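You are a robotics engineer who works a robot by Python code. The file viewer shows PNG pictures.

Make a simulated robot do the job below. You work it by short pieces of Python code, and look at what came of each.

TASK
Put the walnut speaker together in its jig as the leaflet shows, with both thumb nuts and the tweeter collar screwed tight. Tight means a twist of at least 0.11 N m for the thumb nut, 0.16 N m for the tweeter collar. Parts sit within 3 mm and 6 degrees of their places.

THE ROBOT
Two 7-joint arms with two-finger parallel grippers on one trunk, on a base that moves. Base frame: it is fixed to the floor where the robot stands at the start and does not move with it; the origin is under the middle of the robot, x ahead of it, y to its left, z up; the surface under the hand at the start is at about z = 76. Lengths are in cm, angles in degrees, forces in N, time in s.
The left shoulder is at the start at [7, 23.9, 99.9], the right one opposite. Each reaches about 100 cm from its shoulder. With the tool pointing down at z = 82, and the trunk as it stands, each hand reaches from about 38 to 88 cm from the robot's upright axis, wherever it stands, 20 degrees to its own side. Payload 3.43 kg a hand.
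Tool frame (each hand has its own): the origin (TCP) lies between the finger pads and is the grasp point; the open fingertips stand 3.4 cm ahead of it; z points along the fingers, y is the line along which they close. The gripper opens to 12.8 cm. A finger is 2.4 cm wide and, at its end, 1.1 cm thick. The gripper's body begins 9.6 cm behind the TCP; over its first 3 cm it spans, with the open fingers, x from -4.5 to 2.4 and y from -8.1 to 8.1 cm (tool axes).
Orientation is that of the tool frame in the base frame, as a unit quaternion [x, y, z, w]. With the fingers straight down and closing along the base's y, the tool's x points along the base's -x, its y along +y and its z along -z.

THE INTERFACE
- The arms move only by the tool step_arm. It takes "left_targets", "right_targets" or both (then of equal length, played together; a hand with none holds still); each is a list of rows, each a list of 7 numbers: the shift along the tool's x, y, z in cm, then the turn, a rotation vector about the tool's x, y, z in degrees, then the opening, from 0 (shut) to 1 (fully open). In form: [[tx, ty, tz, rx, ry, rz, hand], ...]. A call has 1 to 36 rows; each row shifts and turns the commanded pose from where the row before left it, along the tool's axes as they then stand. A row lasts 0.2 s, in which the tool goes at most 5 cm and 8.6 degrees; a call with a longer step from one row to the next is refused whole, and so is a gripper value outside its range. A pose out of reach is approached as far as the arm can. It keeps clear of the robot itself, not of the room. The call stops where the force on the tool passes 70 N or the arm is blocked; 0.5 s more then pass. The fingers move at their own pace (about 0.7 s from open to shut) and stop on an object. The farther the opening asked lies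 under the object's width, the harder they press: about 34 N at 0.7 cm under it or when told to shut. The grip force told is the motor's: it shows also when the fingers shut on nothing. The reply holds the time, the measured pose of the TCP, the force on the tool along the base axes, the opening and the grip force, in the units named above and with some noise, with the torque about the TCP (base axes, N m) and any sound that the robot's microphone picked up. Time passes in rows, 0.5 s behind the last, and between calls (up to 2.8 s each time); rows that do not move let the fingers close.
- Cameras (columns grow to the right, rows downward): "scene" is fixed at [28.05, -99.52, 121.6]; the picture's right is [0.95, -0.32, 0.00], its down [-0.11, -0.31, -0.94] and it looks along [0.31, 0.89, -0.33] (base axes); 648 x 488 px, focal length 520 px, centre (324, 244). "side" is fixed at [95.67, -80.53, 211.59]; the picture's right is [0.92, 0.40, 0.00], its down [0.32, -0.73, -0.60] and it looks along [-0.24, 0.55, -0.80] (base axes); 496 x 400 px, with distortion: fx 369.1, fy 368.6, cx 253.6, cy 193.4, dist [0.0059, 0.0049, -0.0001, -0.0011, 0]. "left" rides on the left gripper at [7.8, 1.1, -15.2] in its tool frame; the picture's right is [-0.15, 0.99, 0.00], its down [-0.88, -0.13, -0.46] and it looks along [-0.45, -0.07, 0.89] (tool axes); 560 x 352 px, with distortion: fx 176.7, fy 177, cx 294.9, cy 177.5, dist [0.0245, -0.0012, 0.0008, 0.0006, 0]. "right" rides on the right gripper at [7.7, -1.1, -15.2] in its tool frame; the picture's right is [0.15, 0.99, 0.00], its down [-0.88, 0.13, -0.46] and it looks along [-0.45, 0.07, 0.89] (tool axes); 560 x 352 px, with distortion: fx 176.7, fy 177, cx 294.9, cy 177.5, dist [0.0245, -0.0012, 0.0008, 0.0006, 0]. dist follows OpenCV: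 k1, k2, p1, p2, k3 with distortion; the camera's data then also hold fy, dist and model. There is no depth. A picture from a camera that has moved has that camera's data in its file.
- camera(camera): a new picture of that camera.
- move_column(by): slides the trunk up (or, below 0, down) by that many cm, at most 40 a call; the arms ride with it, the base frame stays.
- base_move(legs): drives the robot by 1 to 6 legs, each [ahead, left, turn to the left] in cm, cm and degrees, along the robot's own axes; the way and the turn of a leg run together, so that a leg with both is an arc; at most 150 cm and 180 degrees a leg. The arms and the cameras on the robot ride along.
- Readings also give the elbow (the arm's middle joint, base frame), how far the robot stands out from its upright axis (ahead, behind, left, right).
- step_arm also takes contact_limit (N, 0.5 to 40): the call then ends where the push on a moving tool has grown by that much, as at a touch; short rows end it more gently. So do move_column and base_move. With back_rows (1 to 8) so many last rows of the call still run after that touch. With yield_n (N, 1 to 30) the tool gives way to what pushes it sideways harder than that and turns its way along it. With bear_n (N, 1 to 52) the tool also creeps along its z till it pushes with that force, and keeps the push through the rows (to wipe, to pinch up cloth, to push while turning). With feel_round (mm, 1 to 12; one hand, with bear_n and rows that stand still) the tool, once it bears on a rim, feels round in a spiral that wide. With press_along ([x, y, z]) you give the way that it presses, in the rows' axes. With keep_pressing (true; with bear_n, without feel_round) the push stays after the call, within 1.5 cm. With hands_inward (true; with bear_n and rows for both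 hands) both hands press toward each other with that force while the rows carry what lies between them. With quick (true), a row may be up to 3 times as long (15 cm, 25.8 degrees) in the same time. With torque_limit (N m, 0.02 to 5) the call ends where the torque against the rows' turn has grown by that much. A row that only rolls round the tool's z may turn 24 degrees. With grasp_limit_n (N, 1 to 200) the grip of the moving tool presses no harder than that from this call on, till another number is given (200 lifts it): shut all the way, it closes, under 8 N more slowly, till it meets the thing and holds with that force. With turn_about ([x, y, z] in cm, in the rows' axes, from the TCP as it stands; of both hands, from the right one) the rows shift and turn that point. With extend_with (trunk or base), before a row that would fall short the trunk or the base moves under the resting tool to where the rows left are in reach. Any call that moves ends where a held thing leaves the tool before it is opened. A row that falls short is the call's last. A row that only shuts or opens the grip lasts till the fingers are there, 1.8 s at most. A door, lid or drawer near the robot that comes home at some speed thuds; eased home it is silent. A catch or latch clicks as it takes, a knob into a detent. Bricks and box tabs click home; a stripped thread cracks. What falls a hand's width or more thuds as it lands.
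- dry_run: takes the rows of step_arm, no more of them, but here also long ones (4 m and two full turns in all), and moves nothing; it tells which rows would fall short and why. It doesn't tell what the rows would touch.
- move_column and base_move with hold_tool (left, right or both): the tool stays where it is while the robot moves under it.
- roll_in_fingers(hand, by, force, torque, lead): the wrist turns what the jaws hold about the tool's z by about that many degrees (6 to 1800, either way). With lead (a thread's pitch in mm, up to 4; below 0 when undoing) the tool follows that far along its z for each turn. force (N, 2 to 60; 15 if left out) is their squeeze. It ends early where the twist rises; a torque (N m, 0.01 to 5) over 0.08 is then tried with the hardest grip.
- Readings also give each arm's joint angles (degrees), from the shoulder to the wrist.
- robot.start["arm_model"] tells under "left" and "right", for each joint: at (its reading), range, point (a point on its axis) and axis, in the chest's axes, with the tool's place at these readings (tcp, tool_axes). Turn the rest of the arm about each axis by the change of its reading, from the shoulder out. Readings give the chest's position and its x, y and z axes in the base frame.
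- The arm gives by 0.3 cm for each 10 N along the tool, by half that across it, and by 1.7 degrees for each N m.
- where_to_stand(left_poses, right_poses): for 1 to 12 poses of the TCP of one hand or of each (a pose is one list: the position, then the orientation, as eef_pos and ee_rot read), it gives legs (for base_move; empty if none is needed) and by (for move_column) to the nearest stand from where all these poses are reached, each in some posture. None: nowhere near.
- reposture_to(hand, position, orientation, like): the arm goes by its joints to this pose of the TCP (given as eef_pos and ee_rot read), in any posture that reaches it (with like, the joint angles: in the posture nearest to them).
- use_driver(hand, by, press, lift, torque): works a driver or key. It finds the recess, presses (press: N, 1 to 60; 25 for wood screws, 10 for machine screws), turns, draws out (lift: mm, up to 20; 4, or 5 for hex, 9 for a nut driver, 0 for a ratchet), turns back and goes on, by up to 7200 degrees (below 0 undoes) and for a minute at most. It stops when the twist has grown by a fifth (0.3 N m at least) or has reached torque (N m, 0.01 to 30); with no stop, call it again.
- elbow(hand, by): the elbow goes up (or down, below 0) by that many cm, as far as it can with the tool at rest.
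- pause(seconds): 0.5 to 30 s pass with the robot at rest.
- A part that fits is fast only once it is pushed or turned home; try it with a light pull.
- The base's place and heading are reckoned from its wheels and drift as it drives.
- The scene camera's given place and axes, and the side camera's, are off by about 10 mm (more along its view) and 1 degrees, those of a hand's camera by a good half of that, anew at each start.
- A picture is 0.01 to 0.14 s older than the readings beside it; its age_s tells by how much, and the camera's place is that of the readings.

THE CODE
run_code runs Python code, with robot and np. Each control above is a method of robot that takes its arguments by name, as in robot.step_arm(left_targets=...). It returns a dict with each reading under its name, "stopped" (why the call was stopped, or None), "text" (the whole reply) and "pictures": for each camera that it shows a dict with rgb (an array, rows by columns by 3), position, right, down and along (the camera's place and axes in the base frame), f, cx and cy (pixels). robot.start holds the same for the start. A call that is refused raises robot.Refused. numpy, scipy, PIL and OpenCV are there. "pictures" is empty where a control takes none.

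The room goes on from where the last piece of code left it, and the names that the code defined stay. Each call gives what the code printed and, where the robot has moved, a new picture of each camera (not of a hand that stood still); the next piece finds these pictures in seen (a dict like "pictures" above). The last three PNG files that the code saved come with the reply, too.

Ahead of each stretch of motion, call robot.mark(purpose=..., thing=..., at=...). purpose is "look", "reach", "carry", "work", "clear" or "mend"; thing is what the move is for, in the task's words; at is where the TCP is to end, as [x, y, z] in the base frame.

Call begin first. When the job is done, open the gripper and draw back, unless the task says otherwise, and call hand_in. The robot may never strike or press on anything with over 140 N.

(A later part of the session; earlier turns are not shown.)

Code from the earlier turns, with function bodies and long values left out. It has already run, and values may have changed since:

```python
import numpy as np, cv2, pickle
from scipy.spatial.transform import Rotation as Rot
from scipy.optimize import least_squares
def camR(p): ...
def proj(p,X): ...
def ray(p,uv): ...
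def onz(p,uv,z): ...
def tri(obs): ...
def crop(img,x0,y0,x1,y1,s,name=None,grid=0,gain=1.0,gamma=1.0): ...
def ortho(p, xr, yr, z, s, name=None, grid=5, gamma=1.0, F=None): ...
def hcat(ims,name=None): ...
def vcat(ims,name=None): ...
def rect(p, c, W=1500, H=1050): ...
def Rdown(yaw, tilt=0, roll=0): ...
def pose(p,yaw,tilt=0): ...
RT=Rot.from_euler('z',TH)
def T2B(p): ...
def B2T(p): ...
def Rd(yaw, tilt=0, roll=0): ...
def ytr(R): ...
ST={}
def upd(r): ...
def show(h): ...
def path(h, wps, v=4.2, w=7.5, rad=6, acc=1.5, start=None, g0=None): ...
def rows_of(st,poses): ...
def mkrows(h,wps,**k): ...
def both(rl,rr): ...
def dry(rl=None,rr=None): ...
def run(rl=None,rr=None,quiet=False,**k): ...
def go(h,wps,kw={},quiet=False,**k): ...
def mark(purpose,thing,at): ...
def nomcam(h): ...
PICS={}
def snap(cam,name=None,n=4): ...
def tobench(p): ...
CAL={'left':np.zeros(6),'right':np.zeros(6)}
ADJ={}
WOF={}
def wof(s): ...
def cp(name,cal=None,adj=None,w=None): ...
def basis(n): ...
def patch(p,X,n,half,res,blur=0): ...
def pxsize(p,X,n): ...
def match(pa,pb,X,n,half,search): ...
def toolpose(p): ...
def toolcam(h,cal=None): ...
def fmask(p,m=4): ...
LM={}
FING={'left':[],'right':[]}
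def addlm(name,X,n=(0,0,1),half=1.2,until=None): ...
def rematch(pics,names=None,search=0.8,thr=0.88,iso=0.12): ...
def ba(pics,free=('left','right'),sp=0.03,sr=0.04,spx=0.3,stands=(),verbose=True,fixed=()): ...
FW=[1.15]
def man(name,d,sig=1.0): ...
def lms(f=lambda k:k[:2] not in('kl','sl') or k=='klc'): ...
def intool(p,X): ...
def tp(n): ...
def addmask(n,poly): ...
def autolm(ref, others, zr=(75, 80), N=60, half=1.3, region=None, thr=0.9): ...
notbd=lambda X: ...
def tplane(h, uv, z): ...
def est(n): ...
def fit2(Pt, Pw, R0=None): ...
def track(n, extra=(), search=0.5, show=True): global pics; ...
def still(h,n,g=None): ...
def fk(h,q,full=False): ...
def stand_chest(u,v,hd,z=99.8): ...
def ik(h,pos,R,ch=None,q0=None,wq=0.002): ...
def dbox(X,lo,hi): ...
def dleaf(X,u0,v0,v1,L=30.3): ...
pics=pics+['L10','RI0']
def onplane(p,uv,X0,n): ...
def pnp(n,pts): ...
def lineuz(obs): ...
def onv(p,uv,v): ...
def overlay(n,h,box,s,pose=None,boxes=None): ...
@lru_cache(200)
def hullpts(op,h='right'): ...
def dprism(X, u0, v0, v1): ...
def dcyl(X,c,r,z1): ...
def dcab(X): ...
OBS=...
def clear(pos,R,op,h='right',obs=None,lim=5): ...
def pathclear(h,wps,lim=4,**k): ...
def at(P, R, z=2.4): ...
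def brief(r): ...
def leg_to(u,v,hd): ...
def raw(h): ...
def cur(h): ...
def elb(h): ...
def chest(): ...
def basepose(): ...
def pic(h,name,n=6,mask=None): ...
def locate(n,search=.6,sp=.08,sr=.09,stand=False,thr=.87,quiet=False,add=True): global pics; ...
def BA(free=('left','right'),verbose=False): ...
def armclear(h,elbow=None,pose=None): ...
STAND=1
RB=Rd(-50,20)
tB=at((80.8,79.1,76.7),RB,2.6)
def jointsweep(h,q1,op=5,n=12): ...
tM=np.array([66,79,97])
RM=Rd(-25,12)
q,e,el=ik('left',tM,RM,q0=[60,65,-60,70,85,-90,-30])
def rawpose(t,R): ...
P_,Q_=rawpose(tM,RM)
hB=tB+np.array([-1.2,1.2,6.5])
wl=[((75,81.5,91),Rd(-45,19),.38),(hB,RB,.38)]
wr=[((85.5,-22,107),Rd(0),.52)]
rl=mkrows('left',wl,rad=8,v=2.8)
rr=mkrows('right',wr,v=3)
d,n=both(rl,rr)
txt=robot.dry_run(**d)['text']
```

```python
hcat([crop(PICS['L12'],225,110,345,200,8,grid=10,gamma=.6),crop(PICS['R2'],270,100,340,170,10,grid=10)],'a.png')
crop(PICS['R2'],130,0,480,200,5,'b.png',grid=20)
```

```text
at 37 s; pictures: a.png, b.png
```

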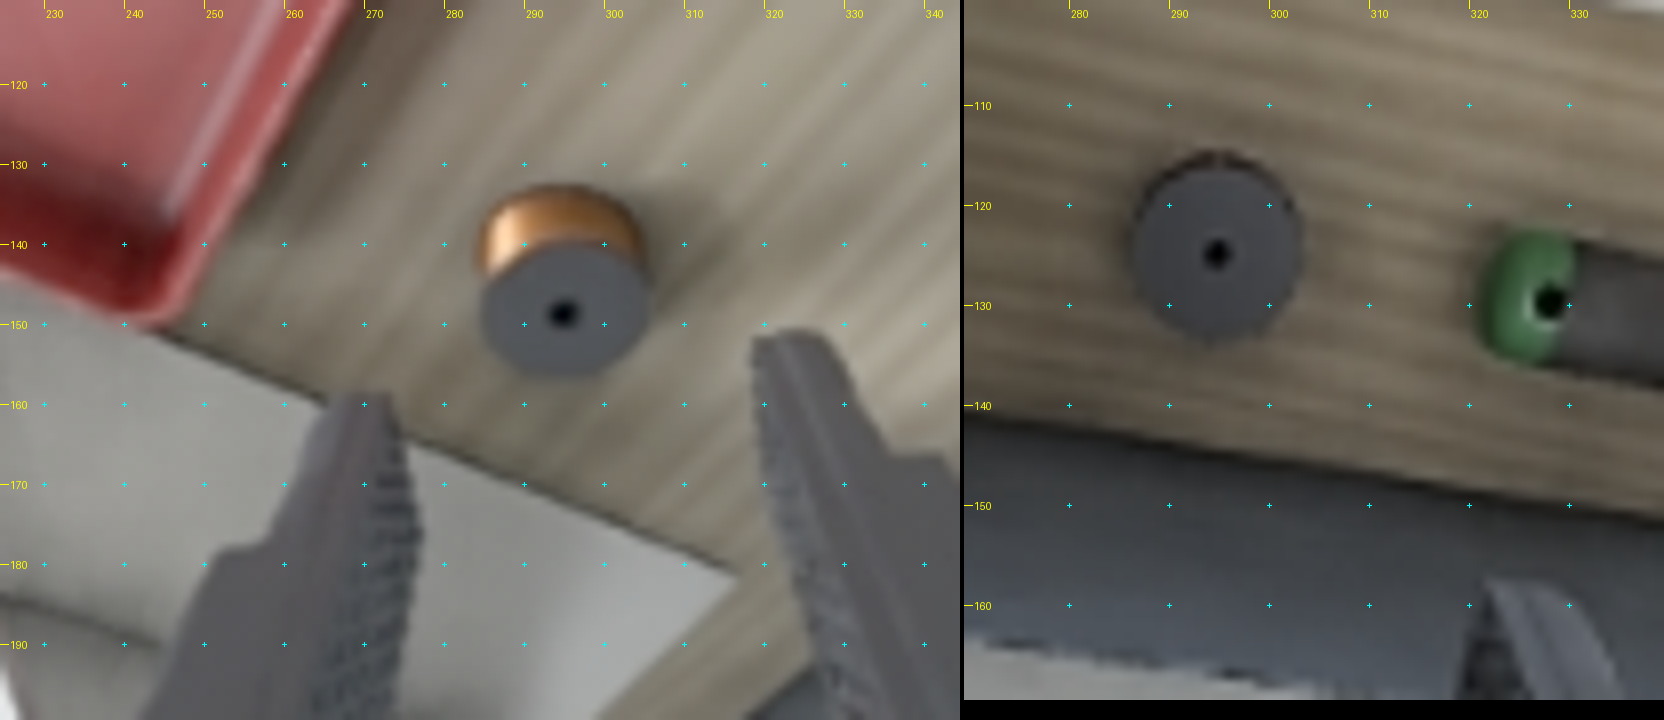

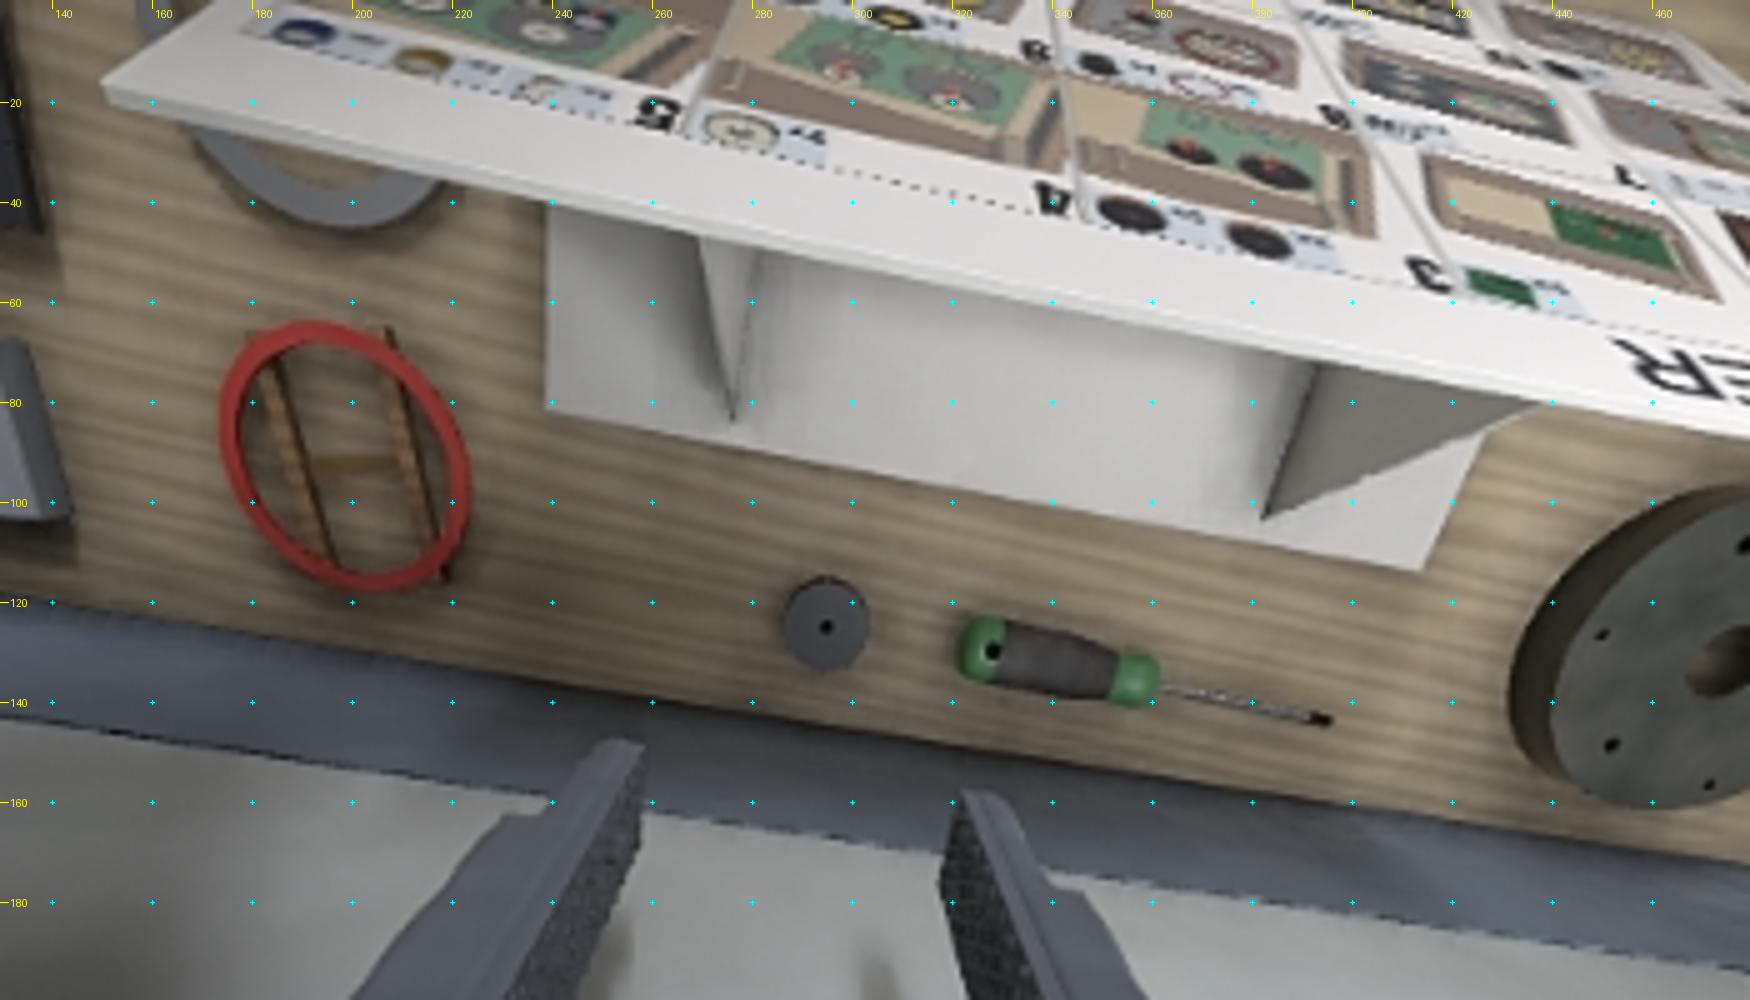

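```python
FING['right']+=[(-1,1,6.61,(258.4,148.7)),(1,1,6.61,(321.7,157.2)),(1,-1,6.61,(317.2,175.5))]
FING['left']+=[(-1,1,4.89,(273.2,158.6)),(-1,-1,4.89,(277.3,176.5)),(1,1,4.89,(318.3,151.7))]
print(man('coilB',{'L12':(294.9,148.6),'L1':(278.7,162.0)}))
addlm('drvhole',onz(cp('R2'),(328,129.7),78),half=1.2)
autolm('L12',['L1','L11','L2'],N=25); autolm('R2',['RI0','R1','L11','LE0'],N=25)
rematch(pics,names=[k for k,l in LM.items() if not l['obs']],search=.5)
BA()
c=cp('R2'); print('coilB',LM['coilB']['X'],'adj',ADJ['L12'],ADJ['R2'])
print('coilA',tri([(c,(294.7,124.8)),(cp('SC1'),(409.2,245))]),onz(c,np.array([(294.7,124.8),(286,124),(303.4,125.5),(294.7,114.3)]),77.2))
print('leaf top rear',onz(c,np.array([(150,20.5),(300,53),(470,85.3)]),101.9),'front',onz(c,np.array([(149.7,16)]),102.1))
print('band',onz(c,np.array([(150,146.5),(370,177.5)]),89.6),'edge',onz(c,np.array([(140,119),(350,152.5)]),75.2))
print('wall',lineuz([('L1',(290,219)),('RI0',(470,200.2)),('SC1',(460,204)),('R2',(370,177.5))]))
print(c['position'])
c=cp('L12'); print('B rim',onz(c,np.array([(284.3,148.3),(305.8,148.3),(295,139.5),(295,156.7)]),LM['coilB']['X'][2]),'foot',onz(c,(295,132.4),75.2))
print('tray',tri([(c,(244.5,150)),(cp('L1'),(278.5,147.5))]),onz(c,np.array([(247.5,148),(268,110)]),78.2))
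```

```text
(array([80.637, 79.025, 77.25 ]), [array([-0.1, -0.1]), array([-0.,  0.])])
{'left': array([-0.311, -0.012,  0.379, -0.11 ,  0.21 ,  0.215]), 'right': array([ 0.453,  0.174,  0.988, -0.028,  0.478, -0.111])} {1: array([-0.218, -0.071,  0.024])}
coilB [80.494 78.913 77.369] adj [ 0.018  0.083  0.003  0.011 -0.011  0.051] [-0.057 -0.066  0.008 -0.009  0.049  0.02 ]
coilA (array([ 86.575, -21.446,  77.394]), [array([-0.3,  0.2]), array([-0.4,  0. ])]) [[ 86.546 -21.368  77.2  ]
 [ 86.685 -23.494  77.2  ]
 [ 86.384 -19.236  77.2  ]
 [ 84.149 -21.742  77.2  ]]
leaf top rear [[ 75.459 -35.451 101.9  ]
 [ 75.584 -22.632 101.9  ]
 [ 75.748  -5.936 101.9  ]] front [[ 75.197 -35.278 102.1  ]]
band [[ 92.255 -47.41   89.6  ]
 [ 92.193  -5.057  89.6  ]] edge [[ 91.615 -59.372  75.2  ]
 [ 91.925  -5.156  75.2  ]]
L1 [116.38  102.097  75.2  ]
RI0 [105.534  37.025  75.2  ]
SC1 [139.104   0.436  75.2  ]
R2 [98.481  2.91  75.2  ]
wall [92.238 89.592]
[ 78.237 -22.739 121.559]
B rim [[79.21  78.229 77.369]
 [81.78  79.703 77.369]
 [79.716 80.177 77.369]
 [81.285 77.69  77.369]] foot [79.989 79.962 75.2  ]
tray (array([74.495, 76.031, 78.239]), [array([-0.2, -0.3]), array([-0.1,  0.1])]) [[74.755 76.461 78.2  ]
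 [74.788 82.393 78.2  ]]
at 37 s; pictures: none, as the robot has not moved
```

```python
def ikz(h,pos,R,ze,q0=None,ch=None):
    c,Rc=ch or chest(); pt=Rc.T@(np.array(pos,float)-c); Rt=Rc.T@R.as_matrix()
    q0=np.array(ST[h+'_joint angles'] if q0 is None else q0,float)
    def f(q):
        p,M,pts=fk(h,q,True); return np.r_[p-pt,Rot.from_matrix(Rt.T@M).as_rotvec(degrees=True)*.5,.05*((c+Rc@pts[3])[2]-ze),1e-4*(q-q0)]
    s=least_squares(f,q0); return s.x,np.linalg.norm(s.fun[:6]),c+Rc@fk(h,s.x,True)[2][3]
OBS['leafS']=lambda X:dleaf(X,59.8,-35.6,6.9,31.05); OBS['tray']=lambda X:dbox(X,(63.5,75.7,75),(74.9,89,78.3))
for t,zs in(((85.6,-22.2,107.2),(123,130,136,141)),((86.6,-21.4,79.1),(108,113,118,122,126))):
    for ze in zs:
        q,e,el=ikz('right',t,Rd(0),ze); print(t[2],q.round(),round(e,2),el.round(),armclear('right',el,(np.array(t),Rd(0))))
tB=at((80.5,78.92,76.55),RB,2.6); print(tB,clear(tB,RB,4.6,'left'))
```

```text
107.2 [ 105.   43.  -90.   72.  -83.  103. -148.] 0.0 [ 56. -37. 123.] {'wall': 2.9}
107.2 [ 119.   40. -119.   72.  -67.   89. -152.] 0.0 [ 54. -35. 130.] {'wall': 2.9}
107.2 [ 130.   33. -143.   72.  -50.   78. -159.] 0.0 [ 54. -32. 136.] {'wall': 2.9}
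107.2 [ 136.   21. -167.   72.  -26.   67. -173.] 0.0 [ 53. -25. 141.] {'wall': 2.9}
79.1 [  79.   43.  -89.   72.  -96.   82. -148.] 0.0 [ 57. -36. 108.] {'wall': 1.9, 'leafS': -1.6, 'strutS': -0.6}
79.1 [  89.   41. -109.   72.  -84.   72. -148.] 0.0 [ 58. -36. 113.] {'wall': 1.9, 'leafS': 0.1, 'strutS': 0.5}
79.1 [  99.   37. -129.   72.  -71.   61. -150.] 0.0 [ 59. -34. 118.] {'wall': 1.9, 'leafS': 1.8, 'strutS': 1.4}
79.1 [ 106.   31. -146.   72.  -56.   52. -156.] 0.0 [ 60. -30. 122.] {'wall': 1.9, 'leafS': 3.0, 'strutS': 2.1}
79.1 [ 111.   19. -169.   72.  -26.   41. -172.] 0.0 [ 62. -23. 126.] {'wall': 1.9, 'leafS': 4.1, 'strutS': 3.1}
[79.928 79.601 78.993] {'table': (0.2, 'finger'), 'leafK': (2.4, 'bump'), 'tray': (1.2, 'finger')}
at 37 s; pictures: none, as the robot has not moved
```

```python
tB=at((80.5,78.92,76.7),RB,2.6)
mark('reach','large coil',(86.7,-21.4,90))
brief(robot.elbow(hand='right',by=10))
mark('reach','coils',tB)
rl=mkrows('left',[(tB+[0,0,3],RB,.36),(tB,RB,.35)],start=est('L12'),v=1.2,rad=1.5)
rr=mkrows('right',[((86.7,-21.45,100),Rd(0),.5),((86.7,-21.45,90),None,.49)],v=2.4,rad=3)
run(rl,rr,grasp_limit_n=25)
pic('left','L13'); pic('right','R3'); locate('L13'); locate('R3')
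print(armclear('left'),armclear('right'))
hcat([crop(PICS['L13'],245,120,345,210,8,grid=10,gamma=.6),crop(PICS['R3'],240,110,340,200,8,grid=10)],'a.png')
```

```text
>> None ['trunk travel left (down, up): [-62.8, 31.2]', 'robot x, y, heading: [8.8, 17.38, 23.7]', 'chest position: [9.4, 18.01, 114.74]']
left p [78.8  81.12 85.47] ytr [-49.85  20.    -0.21] open 4.89 gf 0.0 F [ 0.1  0.3 -0.6] T [-0.02  0.03 -0.01] q [64.2, 58.5, -47.2, 47.5, 85.2, -88.1, -68.5] elb [ 43.  73. 106.]
right p [ 85.31 -22.01 107.2 ] ytr [ 0.    0.2  -0.16] open 6.61 gf 0.2 F [ 0.7 -0.7 -0.6] T [-0.01  0.01  0.01] q [126.1, 38.0, -131.9, 73.9, -58.5, 82.1, -154.6] elb [ 53. -34. 134.]
>> None ["left joints allow a turn about the tool's z of: [100.0, -240.0]", "right joints allow a turn about the tool's z of: [330.0, -20.0]"]
left p [80.17 79.46 79.6 ] ytr [-50.11  20.08  -0.02] open 4.42 gf 0.0 F [1.4 1.8 9.2] T [-0.07  0.04  0.01] q [60.3, 54.8, -47.0, 43.8, 84.7, -82.8, -70.7] elb [ 44.  72. 104.]
right p [ 86.73 -21.27  90.1 ] ytr [ 0.11 -0.32  0.18] open 6.24 gf 0.0 F [ 0.2 -0.5  1. ] T [0.01 0.01 0.01] q [105.5, 41.0, -120.3, 75.2, -72.8, 74.2, -149.3] elb [ 57. -35. 122.]
L13 few matches 2
L13 2 pts, med px -1.00 adj None tool [80.177 79.441 79.569] [-50.057  20.201  -0.036] 
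R3 few matches 1
R3 1 pts, med px -1.00 adj None tool [ 86.875 -21.282  90.177] [ 0.143 -0.135  0.255] 
{} {'wall': 1.6, 'strutS': 4.3}
at 41 s; pictures: scene, right, left, side, a.png
```

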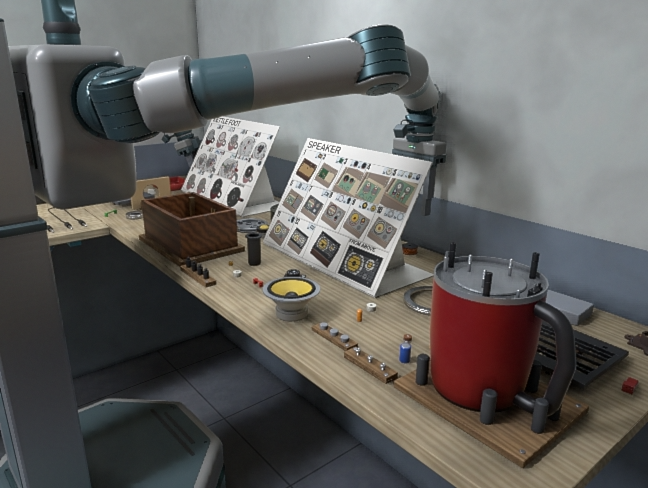

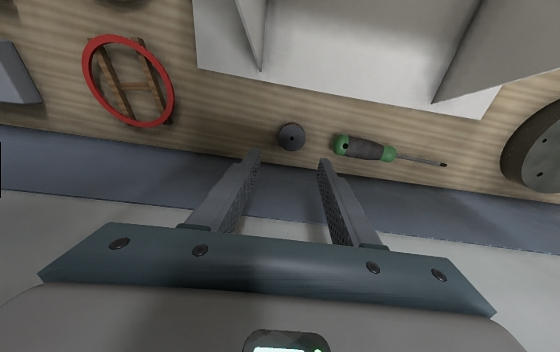

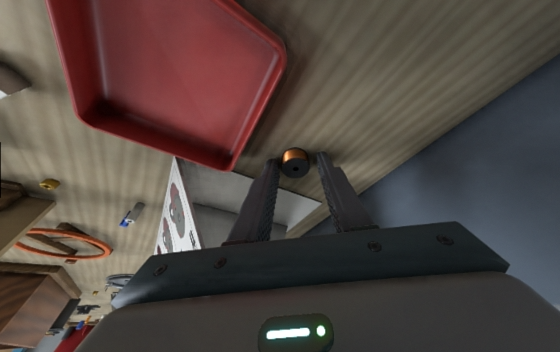

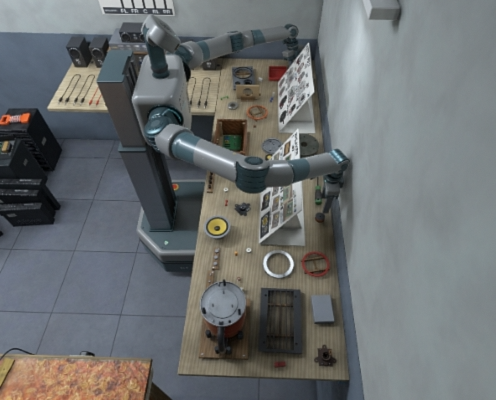

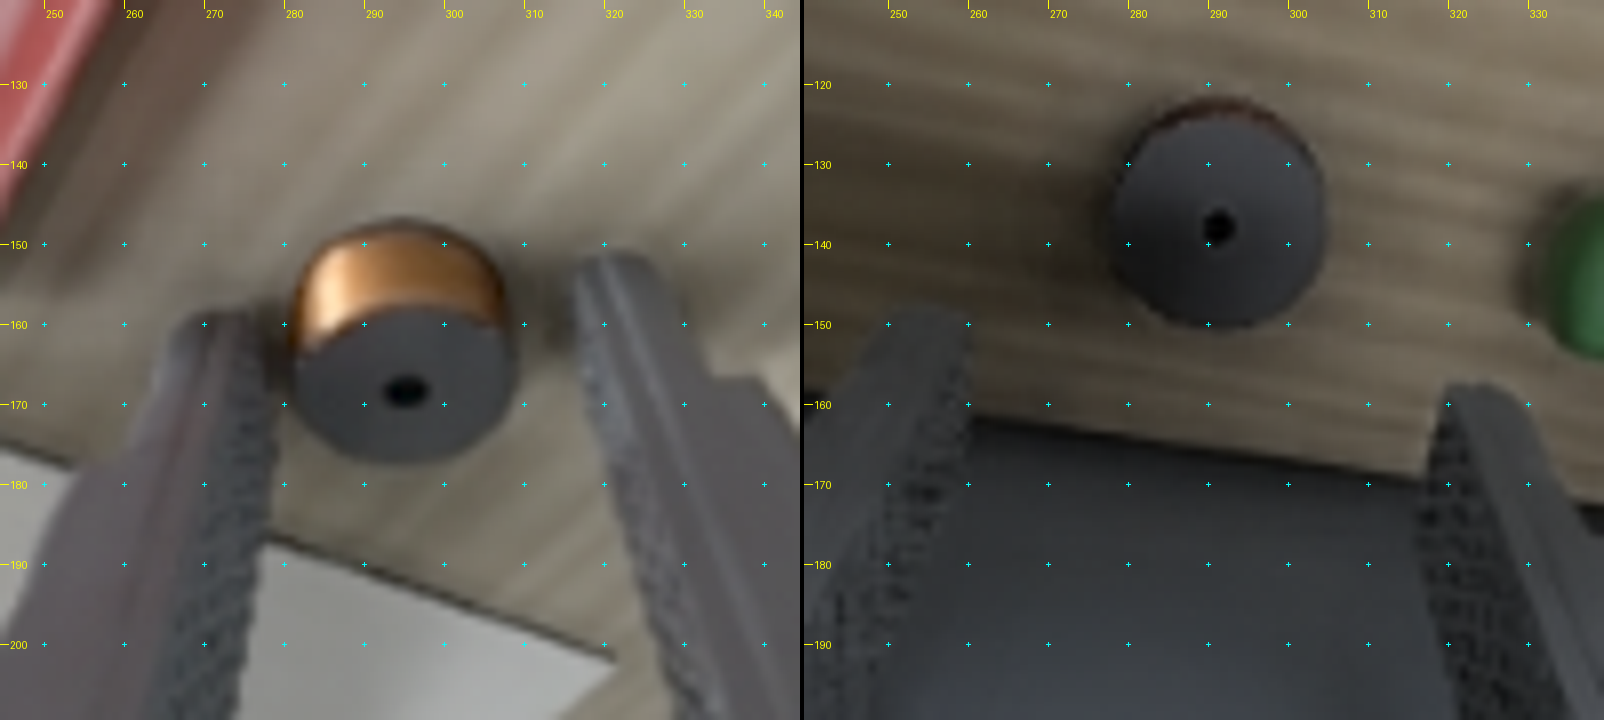

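```python
t,R=PICS['RI0']['tcp'],PICS['RI0']['Rq']; c=cp('SC2')
for z in(-9.6,0,2.6,3.4): print(z,(proj(c,t+R.apply([[0,-7,z],[0,7,z]]))-[290,0]+.5)*7)
src=open('lib4.py').read()
src=src.replace("FW[0],np.concatenate([LM","FW[0],FW[1],np.concatenate([LM").replace("o4=o3+1","o4=o3+2").replace("x[o3],x[o4:]","x[o3:o4],x[o4:]").replace("[xs*fw,s*o/2,3.4]","[xs*fw[0],s*o/2,fw[1]]").replace("np.array([(fw-1.15)/.1])","np.array([(fw[0]-1.15)/.1,(fw[1]-FZ[0])/FZ[1]])").replace("S[a:a+len(v),o3]=1","S[a:a+len(v),o3:o4]=1").replace("FW[0]=fw","FW[:]=list(fw)").replace("print('fw',fw)","print('fw',fw,sd[o3:o4])")
exec(src[src.index('def ba('):src.index('FW=[1.15]')]); open('lib4b.py','w').write(src)
FW=[FW[0],3.4]; FZ=[3.4,1.0]
LM['coilB']['man']['L13']=np.array([295.1,168.3])
import copy; bak=copy.deepcopy((CAL,ADJ,WOF,LM,FW))
ba(pics,sp=.08,sr=.09,stands=(1,),verbose=True)
print(LM['coilB']['X'],LM['tc']['X'],LM['boxNL']['X'])
```

```text
-9.6 [[393.288 414.053]
 [235.149 415.956]]
0 [[384.702 764.853]
 [231.677 729.594]]
2.6 [[382.464 856.299]
 [230.768 811.688]]
3.4 [[381.783 884.143]
 [230.491 836.712]]
left cal [-0.319  0.18  -0.021 -0.164  0.238  0.162] sd [0.027 0.093 0.173 0.093 0.069 0.058] finger rms 0.2630564090685395
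right cal [ 0.45   0.371  0.592 -0.062  0.494 -0.173] sd [0.043 0.098 0.181 0.13  0.109 0.073] finger rms 0.3407630095354167
stand 1 [-0.203 -0.091  0.017] [0.062 0.092 0.063]
  LE0 67 med px 0.13 [-0.006  0.087 -0.111 -0.032 -0.001 -0.006]
  L1 30 med px 0.07 [-0.039  0.022 -0.025  0.021  0.05   0.017]
  L2 115 med px 0.11 [ 0.028  0.036 -0.044  0.029 -0.039  0.022]
  L3 41 med px 0.18 [ 0.003  0.021  0.138  0.02  -0.028 -0.033]
  L4 18 med px 0.20 [ 0.044 -0.058  0.085 -0.081 -0.046 -0.006]
  L5 96 med px 0.12 [ 0.002  0.037  0.086  0.095 -0.008 -0.026]
  L6 24 med px 0.11 [-0.021 -0.078  0.013 -0.044  0.061 -0.04 ]
  L7 22 med px 0.12 [ 0.16  -0.027 -0.126  0.015  0.055 -0.034]
  L10 102 med px 0.09 [-0.133 -0.04  -0.043 -0.024 -0.029  0.074]
  RI0 109 med px 0.06 [-0.038 -0.    -0.025  0.    -0.012  0.032]
  L11 28 med px 0.24 [-0.029 -0.039  0.099 -0.066  0.008  0.031]
  R1 109 med px 0.07 [ 0.017  0.062 -0.016  0.045  0.005 -0.015]
  L12 11 med px 0.11 [ 0.026  0.011  0.028 -0.021 -0.018  0.05 ]
  R2 45 med px 0.13 [-0.05  -0.013  0.026  0.031  0.041  0.035]
  L13 3 med px 0.07 [ 0.04   0.028 -0.007  0.003 -0.006  0.026]
  R3 1 med px 0.15 [-0.004 -0.049 -0.078 -0.097  0.013 -0.004]
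fw [1.118 2.936] [0.011 0.2  ]
[80.414 78.927 77.88 ] [33.947 47.008 75.822] [37.954 29.549 87.04 ]
at 41 s; pictures: none, as the robot has not moved
```

```python
FZ=[2.75,.01]
ba(pics,sp=.08,sr=.09,stands=(1,),verbose=False); print(CAL,WOF,FW,LM['coilB']['X'],LM['tc']['X'],LM['boxNL']['X'])
DZ=.75; ZT=75.95
OBS0=dict(OBS)
for k,f in OBS0.items(): OBS[k]=(lambda f:lambda X:f(X-[0,0,DZ]))(f)
for n in('SC1','SC2','SI1','SI2'): ADJ[n]=ADJ[n]+[0,0,DZ,0,0,0]
cA,e=man('coilA',{'R2':(294.7,124.8),'R3':(291.3,137.9)}); print(cA,e,onz(cp('R3'),(291.3,137.9),78.1))
tl,Rl=est('L13'); print('B in tool',Rl.inv().apply(LM['coilB']['X']-tl))
tr,Rr_=est('R3'); print(tr, 'edge',onz(cp('R3'),np.array([(260,161),(340,172.3)]),ZT))
cA=onz(cp('R3'),(291.3,137.9),78.1)
mark('reach','large coil',(86.6,cA[1],79.95))
rl=[list(map(float,np.r_[Rl.inv().apply([0,0,.55])+[0,-.15,0],0,0,0,.35])),[0,0,0,0,0,0,.15]]
run(rl,None,grasp_limit_n=25)
rr=mkrows('right',[((86.8,cA[1],84),Rd(0),.48),((86.6,cA[1],79.95),None,.47)],start=(tr,Rr_),v=.9,rad=1)
run(None,rr,contact_limit=4)
pic('left','L14'); pic('right','R4')
print(armclear('right'),est('R4')[0])
hcat([crop(PICS['L14'],245,120,345,210,8,grid=10,gamma=.6),crop(PICS['R4'],240,120,340,210,8,grid=10,gamma=.7)],'a.png')
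```

```text
{'left': array([-0.323,  0.26 , -0.176, -0.174,  0.251,  0.146]), 'right': array([ 0.449,  0.451,  0.431, -0.075,  0.5  , -0.188])} {1: array([-0.189, -0.1  ,  0.017])} [np.float64(1.1172662608680828), np.float64(2.7503913842515173)] [80.405 78.948 78.05 ] [33.943 47.001 75.993] [37.954 29.543 87.212]
[ 86.653 -21.294  77.652] [array([0., 0.]), array([-0.1, -0. ])] [ 86.54  -21.296  78.1  ]
B in tool [ 0.102 -0.205  1.583]
[ 86.895 -21.398  90.096] edge [[ 91.979 -26.098  75.95 ]
 [ 91.998 -11.524  75.95 ]]
>> None ["left joints allow a turn about the tool's z of: [100.0, -240.0]"]
left p [80.03 79.24 79.76] ytr [-49.86  19.89  -0.24] open 2.82 gf 23.5 F [ 0.8 -0.1  0.2] T [ 0.03  0.04 -0.01] q [59.9, 55.4, -47.0, 45.5, 84.6, -83.1, -69.4] elb [ 44.  72. 103.]
>> None ["right joints allow a turn about the tool's z of: [320.0, -20.0]"]
right p [ 86.54 -21.38  79.97] ytr [-0.01  0.06  0.34] open 6.05 gf 0.0 F [-0.1 -0.4  0.8] T [-0.02 -0.01  0.02] q [96.6, 40.1, -121.6, 73.6, -76.3, 65.1, -148.9] elb [ 58. -35. 117.]
{'wall': 2.0, 'leafS': 1.1, 'strutS': 1.0} [ 86.666 -21.454  79.96 ]
at 47 s; pictures: scene, right, left, side, a.png
```

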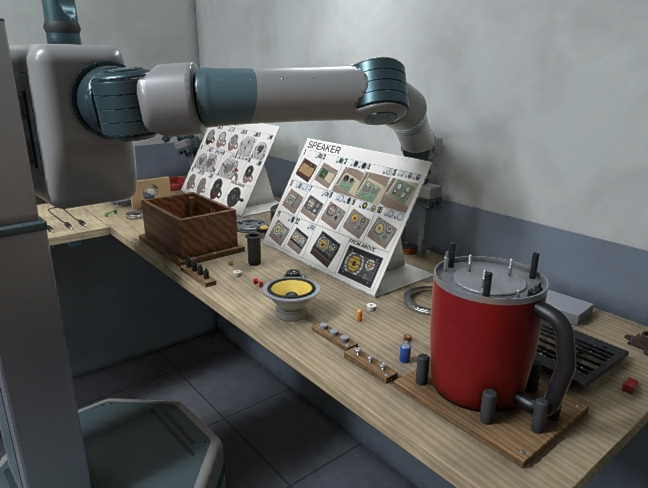

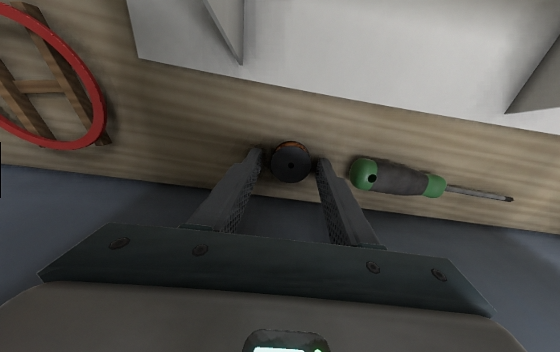

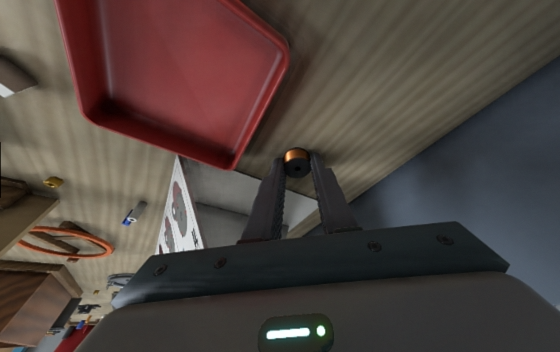

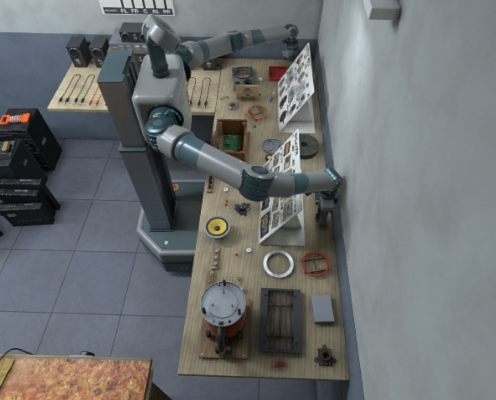

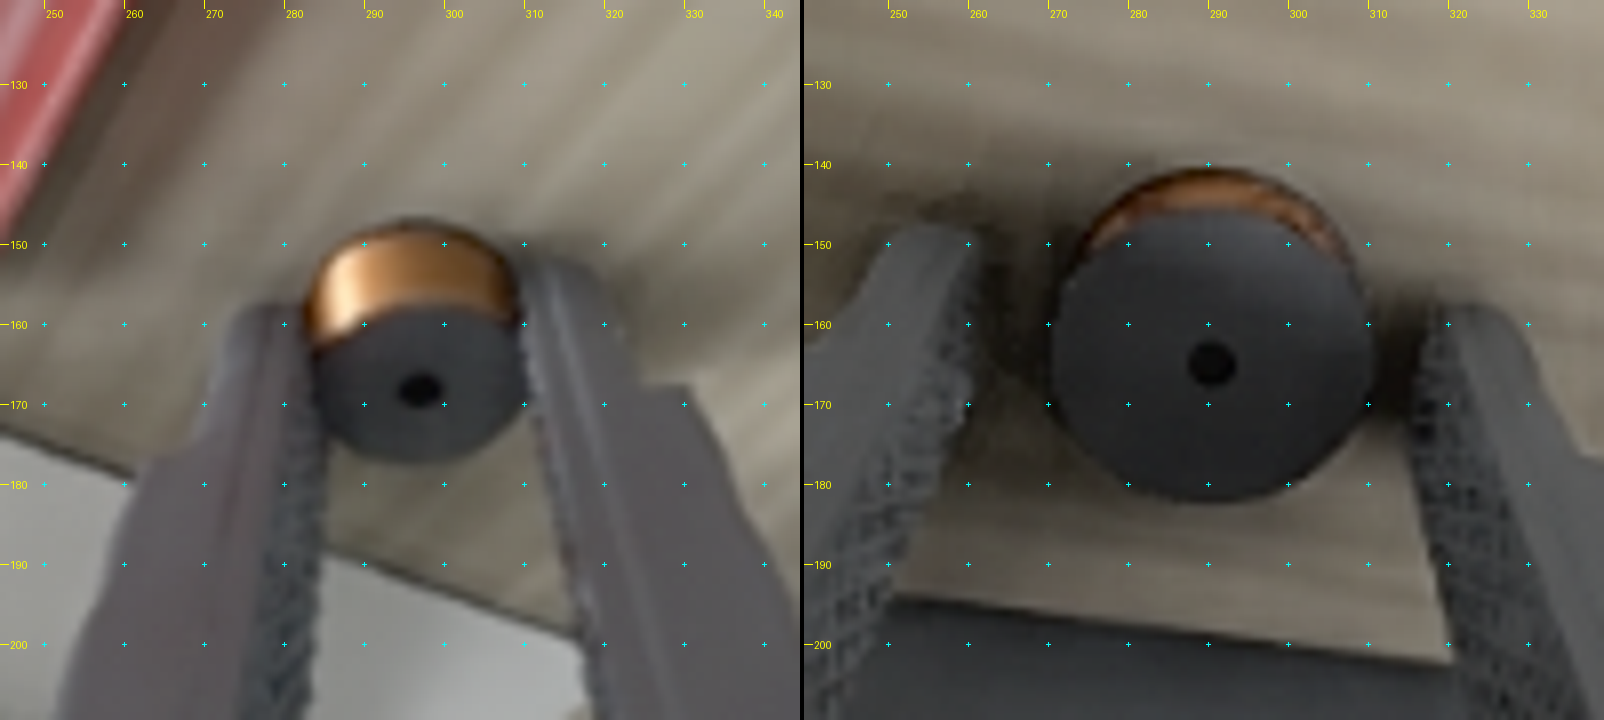

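```python
mark('reach','large coil',cur('right')[0])
run(None,[[0,0,0,0,0,0,.25]],grasp_limit_n=25)
pic('right','R5')
print(man('coilA',{'R2':(294.7,124.8),'R3':(291.3,137.9),'R4':(290.4,164.9)}))
tl,Rl=est('L14'); tr,Rr_=est('R5')
SR=np.array([47.25,19.87,80.6]); SL=np.array([46.67,24.48,80.6])
Btop=onz(cp('L14'),(296.8,168.1),78.05); Bt=Rl.inv().apply(Btop-tl); Bax=Rl.inv().apply([0,0,-1]); print('coil B top in tool',Bt,Bax)
RP=Rd(-110,20); tP=SR+[0,0,2.1+3.0]-RP.apply(Bt)
wl=[(tl+[-.5,.5,7],None),((68,78,96),Rd(-55,15)),((54,48,98),Rd(-90,18)),(tP+[0,1,7],RP),(tP,RP)]
wr=[((86.75,-21.4,84),Rd(0)),((86.75,-21.4,109),None),((66,-17,109),None),((56,-6,104),None)]
print(pathclear('left',wl,rad=[3,10,10,4]),pathclear('right',wr,rad=[1,3,8]))
rl=mkrows('left',wl,rad=[3,10,10,4],v=3.6,start=(tl,Rl)); rr=mkrows('right',wr,rad=[1,3,8],v=2.4,start=(tr,Rr_))
dry(rl,rr)
q,e,el=ik('left',tP,RP,q0=[100,55,-85,120,80,-90,-20]); print(q.round(),e,el.round())
```

```text
>> None ["right joints allow a turn about the tool's z of: [320.0, -20.0]"]
right p [ 86.47 -21.4   79.64] ytr [-0.01 -0.23  0.04] open 4.16 gf 20.6 F [0.4 0.2 0.5] T [0.03 0.01 0.  ] q [96.6, 39.9, -121.7, 73.7, -76.5, 65.2, -148.6] elb [ 58. -35. 117.]
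(array([ 86.585, -21.306,  77.971]), [array([ 0., -0.]), array([-0.1,  0.1]), array([ 0.1, -0. ])])
coil B top in tool [ 0.053 -0.033  1.675] [0.34  0.004 0.94 ]
{'table': (0.8, 'finger', [80.0, 79.0, 80.0]), 'leafK': (2.1, 'bump', [80.0, 79.0, 80.0]), 'tray': (2.5, 'finger', [80.0, 79.0, 80.0]), 'cab': (1.3, 'finger', [47.0, 20.0, 87.0])} {'wall': (0.9, 'wrist', [87.0, -21.0, 83.0]), 'table': (1.0, 'finger', [87.0, -21.0, 80.0]), 'leafS': (0.5, 'cam', [87.0, -21.0, 85.0]), 'strutS': (3.6, 'finger', [73.0, -18.0, 109.0])}
29 rows: left hand would fall short: row 21, 22 (row 21: joint 4 at its end (1 is at the shoulder); short by 2.2 cm and 2.0 degrees; another posture of the arm reaches the last pose; with extend_with the robot looks for a place from which the rows are in reach)
[ 80.  36. -90. 143.  83. -73.  -6.] 0.5046181381795269 [ 56.  61. 108.]
at 49 s; pictures: scene, right, side
```

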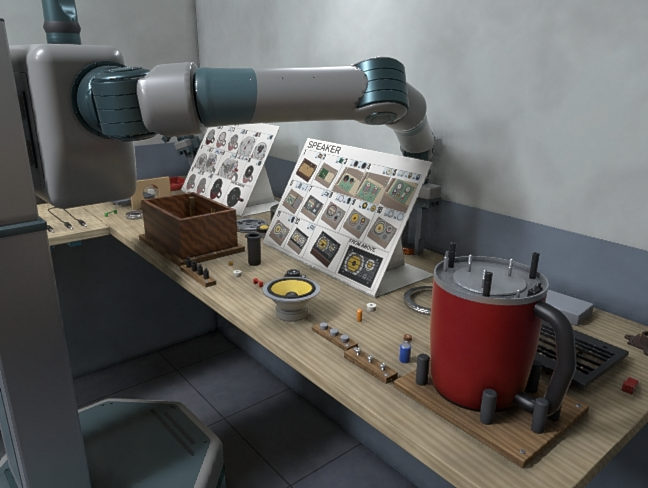

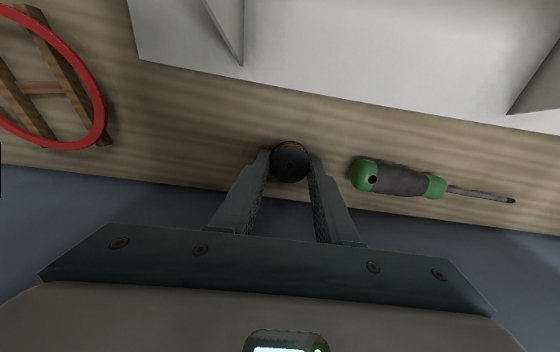

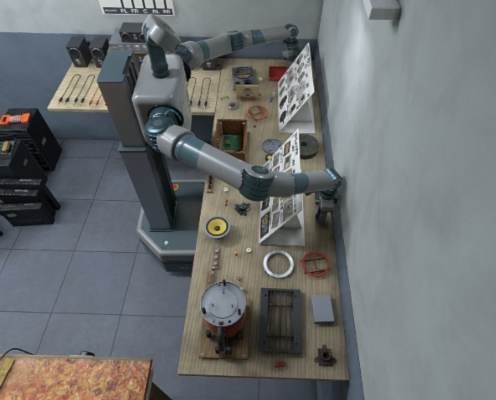

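```python
wl=[(tl+[-.5,.5,7],None),((68,77,97),Rd(-70,18))]
wr=[((86.75,-21.4,84),Rd(0)),((86.75,-21.4,109.5),None),((62,-10,109.5),None)]
print(pathclear('left',wl,rad=[4]),pathclear('right',wr,rad=[1,3]))
rl=mkrows('left',wl,rad=[4],v=1.6,start=(tl,Rl))
st,ps=path('right',wr[:1]+[((86.75,-21.4,90),None)],rad=1,v=1.3,start=(tr,Rr_),acc=.8); r1=rows_of(st,ps)
r2=mkrows('right',wr[1:],rad=3,v=3.4,start=ps[-1][:2],acc=1.2)
mark('carry','coils',(62,-10,109.5))
r=run(rl,r1+r2)
print(armclear('right'))
leg=leg_to(8,-5,8); print(leg)
if not r['stopped']:
    mark('carry','coils',(54,65,97))
    brief(robot.base_move(legs=[leg],hold_tool='right')); STAND=2; WOF[2]=WOF[1].copy(); print(basepose())
    pic('left','L15',mask=[(278,142),(314,142),(314,182),(278,182)]); pic('right','R6',mask=[(265,136),(315,136),(315,186),(265,186)])
    locate('R6',1.5,stand=True); locate('L15',1.2)
```

```text
{'table': (0.8, 'finger', [80.0, 79.0, 80.0]), 'leafK': (2.1, 'bump', [80.0, 79.0, 80.0]), 'tray': (2.5, 'finger', [80.0, 79.0, 80.0])} {'wall': (0.9, 'wrist', [87.0, -21.0, 83.0]), 'table': (1.0, 'finger', [87.0, -21.0, 80.0]), 'leafS': (0.5, 'cam', [87.0, -21.0, 85.0]), 'strutS': (3.8, 'finger', [73.0, -15.0, 110.0])}
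>> None ["left joints allow a turn about the tool's z of: [100.0, -240.0]", "right joints allow a turn about the tool's z of: [300.0, -60.0]"]
left p [67.88 76.99 97.15] ytr [-70.21  17.87   0.11] open 2.85 gf 20.1 F [ 0.9  0.1 -1.2] T [-0.01 -0.02  0.  ] q [63.6, 73.9, -44.8, 76.5, 95.5, -101.4, -70.0] elb [ 33.  78. 111.]
right p [ 61.97  -9.8  109.43] ytr [-0.37  0.11 -0.02] open 4.16 gf 20.4 F [-0.3 -0.3 -1.5] T [ 0.03 -0.02  0.01] q [134.4, 48.8, -114.9, 122.7, -61.1, 84.1, -111.5] elb [ 47. -40. 135.]
{}
[-7.938250863673016, -17.169843839668612, 5.983288222885447]
>> None ['trunk travel left (down, up): [-62.8, 31.2]', 'robot x, y, heading: [9.62, -1.5, 30.1]', 'chest position: [9.88, -0.86, 114.71]']
left p [54.16 64.6  97.06] ytr [-64.08  17.84   0.13] open 2.85 gf 20.7 F [ 0.2 -0.1  0.3] T [-0.01  0.02  0.02] q [63.5, 74.0, -44.8, 76.6, 95.5, -101.4, -69.9] elb [ 19.  62. 111.]
right p [ 61.88  -9.65 109.28] ytr [-0.01 -0.13 -0.09] open 4.16 gf 20.6 F [ 0.1  0.1 -0.5] T [0.01 0.06 0.03] q [128.9, 30.4, -112.7, 109.8, -58.9, 78.8, -102.1] elb [ 52. -42. 138.]
[ 8.196 -5.049  8.417]
R6 70 pts, med px 0.19 adj [-0.    -0.    -0.007 -0.028 -0.063 -0.   ] tool [ 62.116  -9.527 109.402] [-0.12  -0.004 -0.021] ('stand', array([-0.183,  0.227, -0.085]))
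L15 26 pts, med px 0.25 adj [ 0.165  0.074 -0.041  0.069 -0.132  0.019] tool [54.567 64.849 97.043] [-64.309  17.929   0.288]
at 59 s; pictures: scene, right, left, side
```

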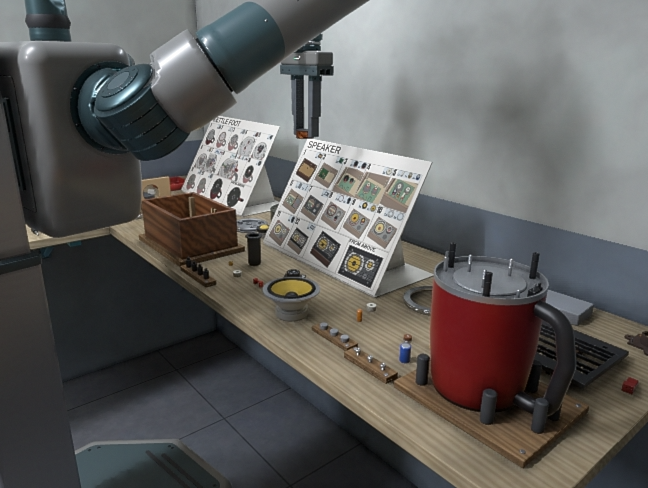

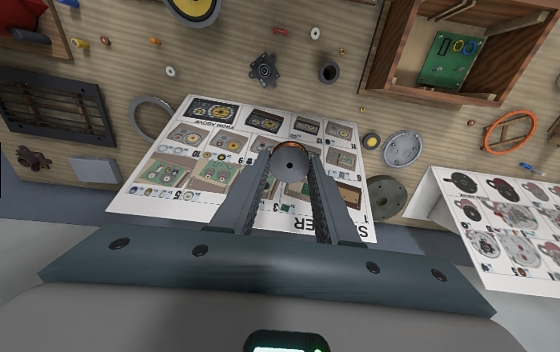

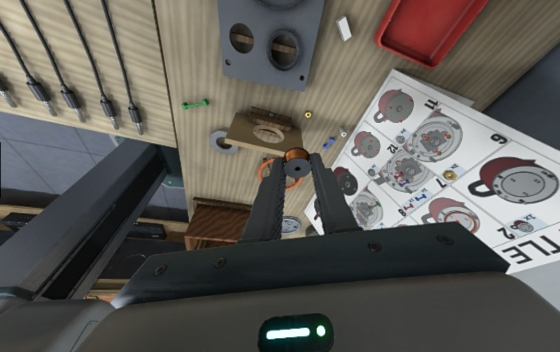

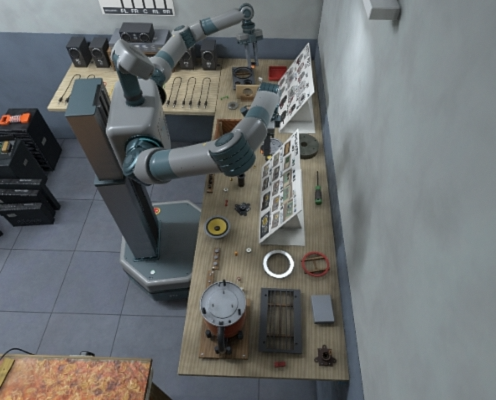

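```python
BA()
RP=Rd(-100,19.9); tP=SR+[0,0,2.1+2.2]-RP.apply(Bt)
wl=[((49,28,96),RP),(tP+[0,.3,5],RP),(tP,RP)]
print(pathclear('left',wl,rad=[6,3]))
rl=mkrows('left',wl,rad=[6,3],v=3.4,start=est('L15'),acc=2)
txt=robot.dry_run(left_targets=rl)['text']; print(txt)
MB=[(278,142),(314,142),(314,182),(278,182)]
if 'every row' in txt:
    mark('carry','small coil',tP); run(rl)
    pic('left','L16',8,mask=MB); locate('L16')
    crop(PICS['L16'],220,70,380,200,9,'a.png',grid=10,gamma=.7)
```

```text
{'left': array([-0.342,  0.271, -0.193, -0.145,  0.3  ,  0.149]), 'right': array([ 0.455,  0.45 ,  0.436, -0.071,  0.486, -0.209])} {1: array([-0.188, -0.117,  0.036]), 2: array([-0.089,  0.298, -0.13 ])}
{'cab': (1.4, 'finger', [47.0, 20.0, 86.0])}
every row is in reach
>> None ["left joints allow a turn about the tool's z of: [130.0, -200.0]"]
left p [47.31 20.42 86.49] ytr [-99.92  19.78  -0.27] open 2.85 gf 20.4 F [ 0.5  0.  -0.7] T [0. 0. 0.] q [54.0, 52.3, -55.2, 132.3, 88.8, -91.4, -34.7] elb [ 31.  55. 100.]
L16 9 pts, med px 0.21 adj [ 0.276  0.028 -0.004  0.034 -0.14   0.105] tool [47.584 20.321 86.319] [-99.867  19.854  -0.009]
at 63 s; pictures: scene, left, side, a.png
```

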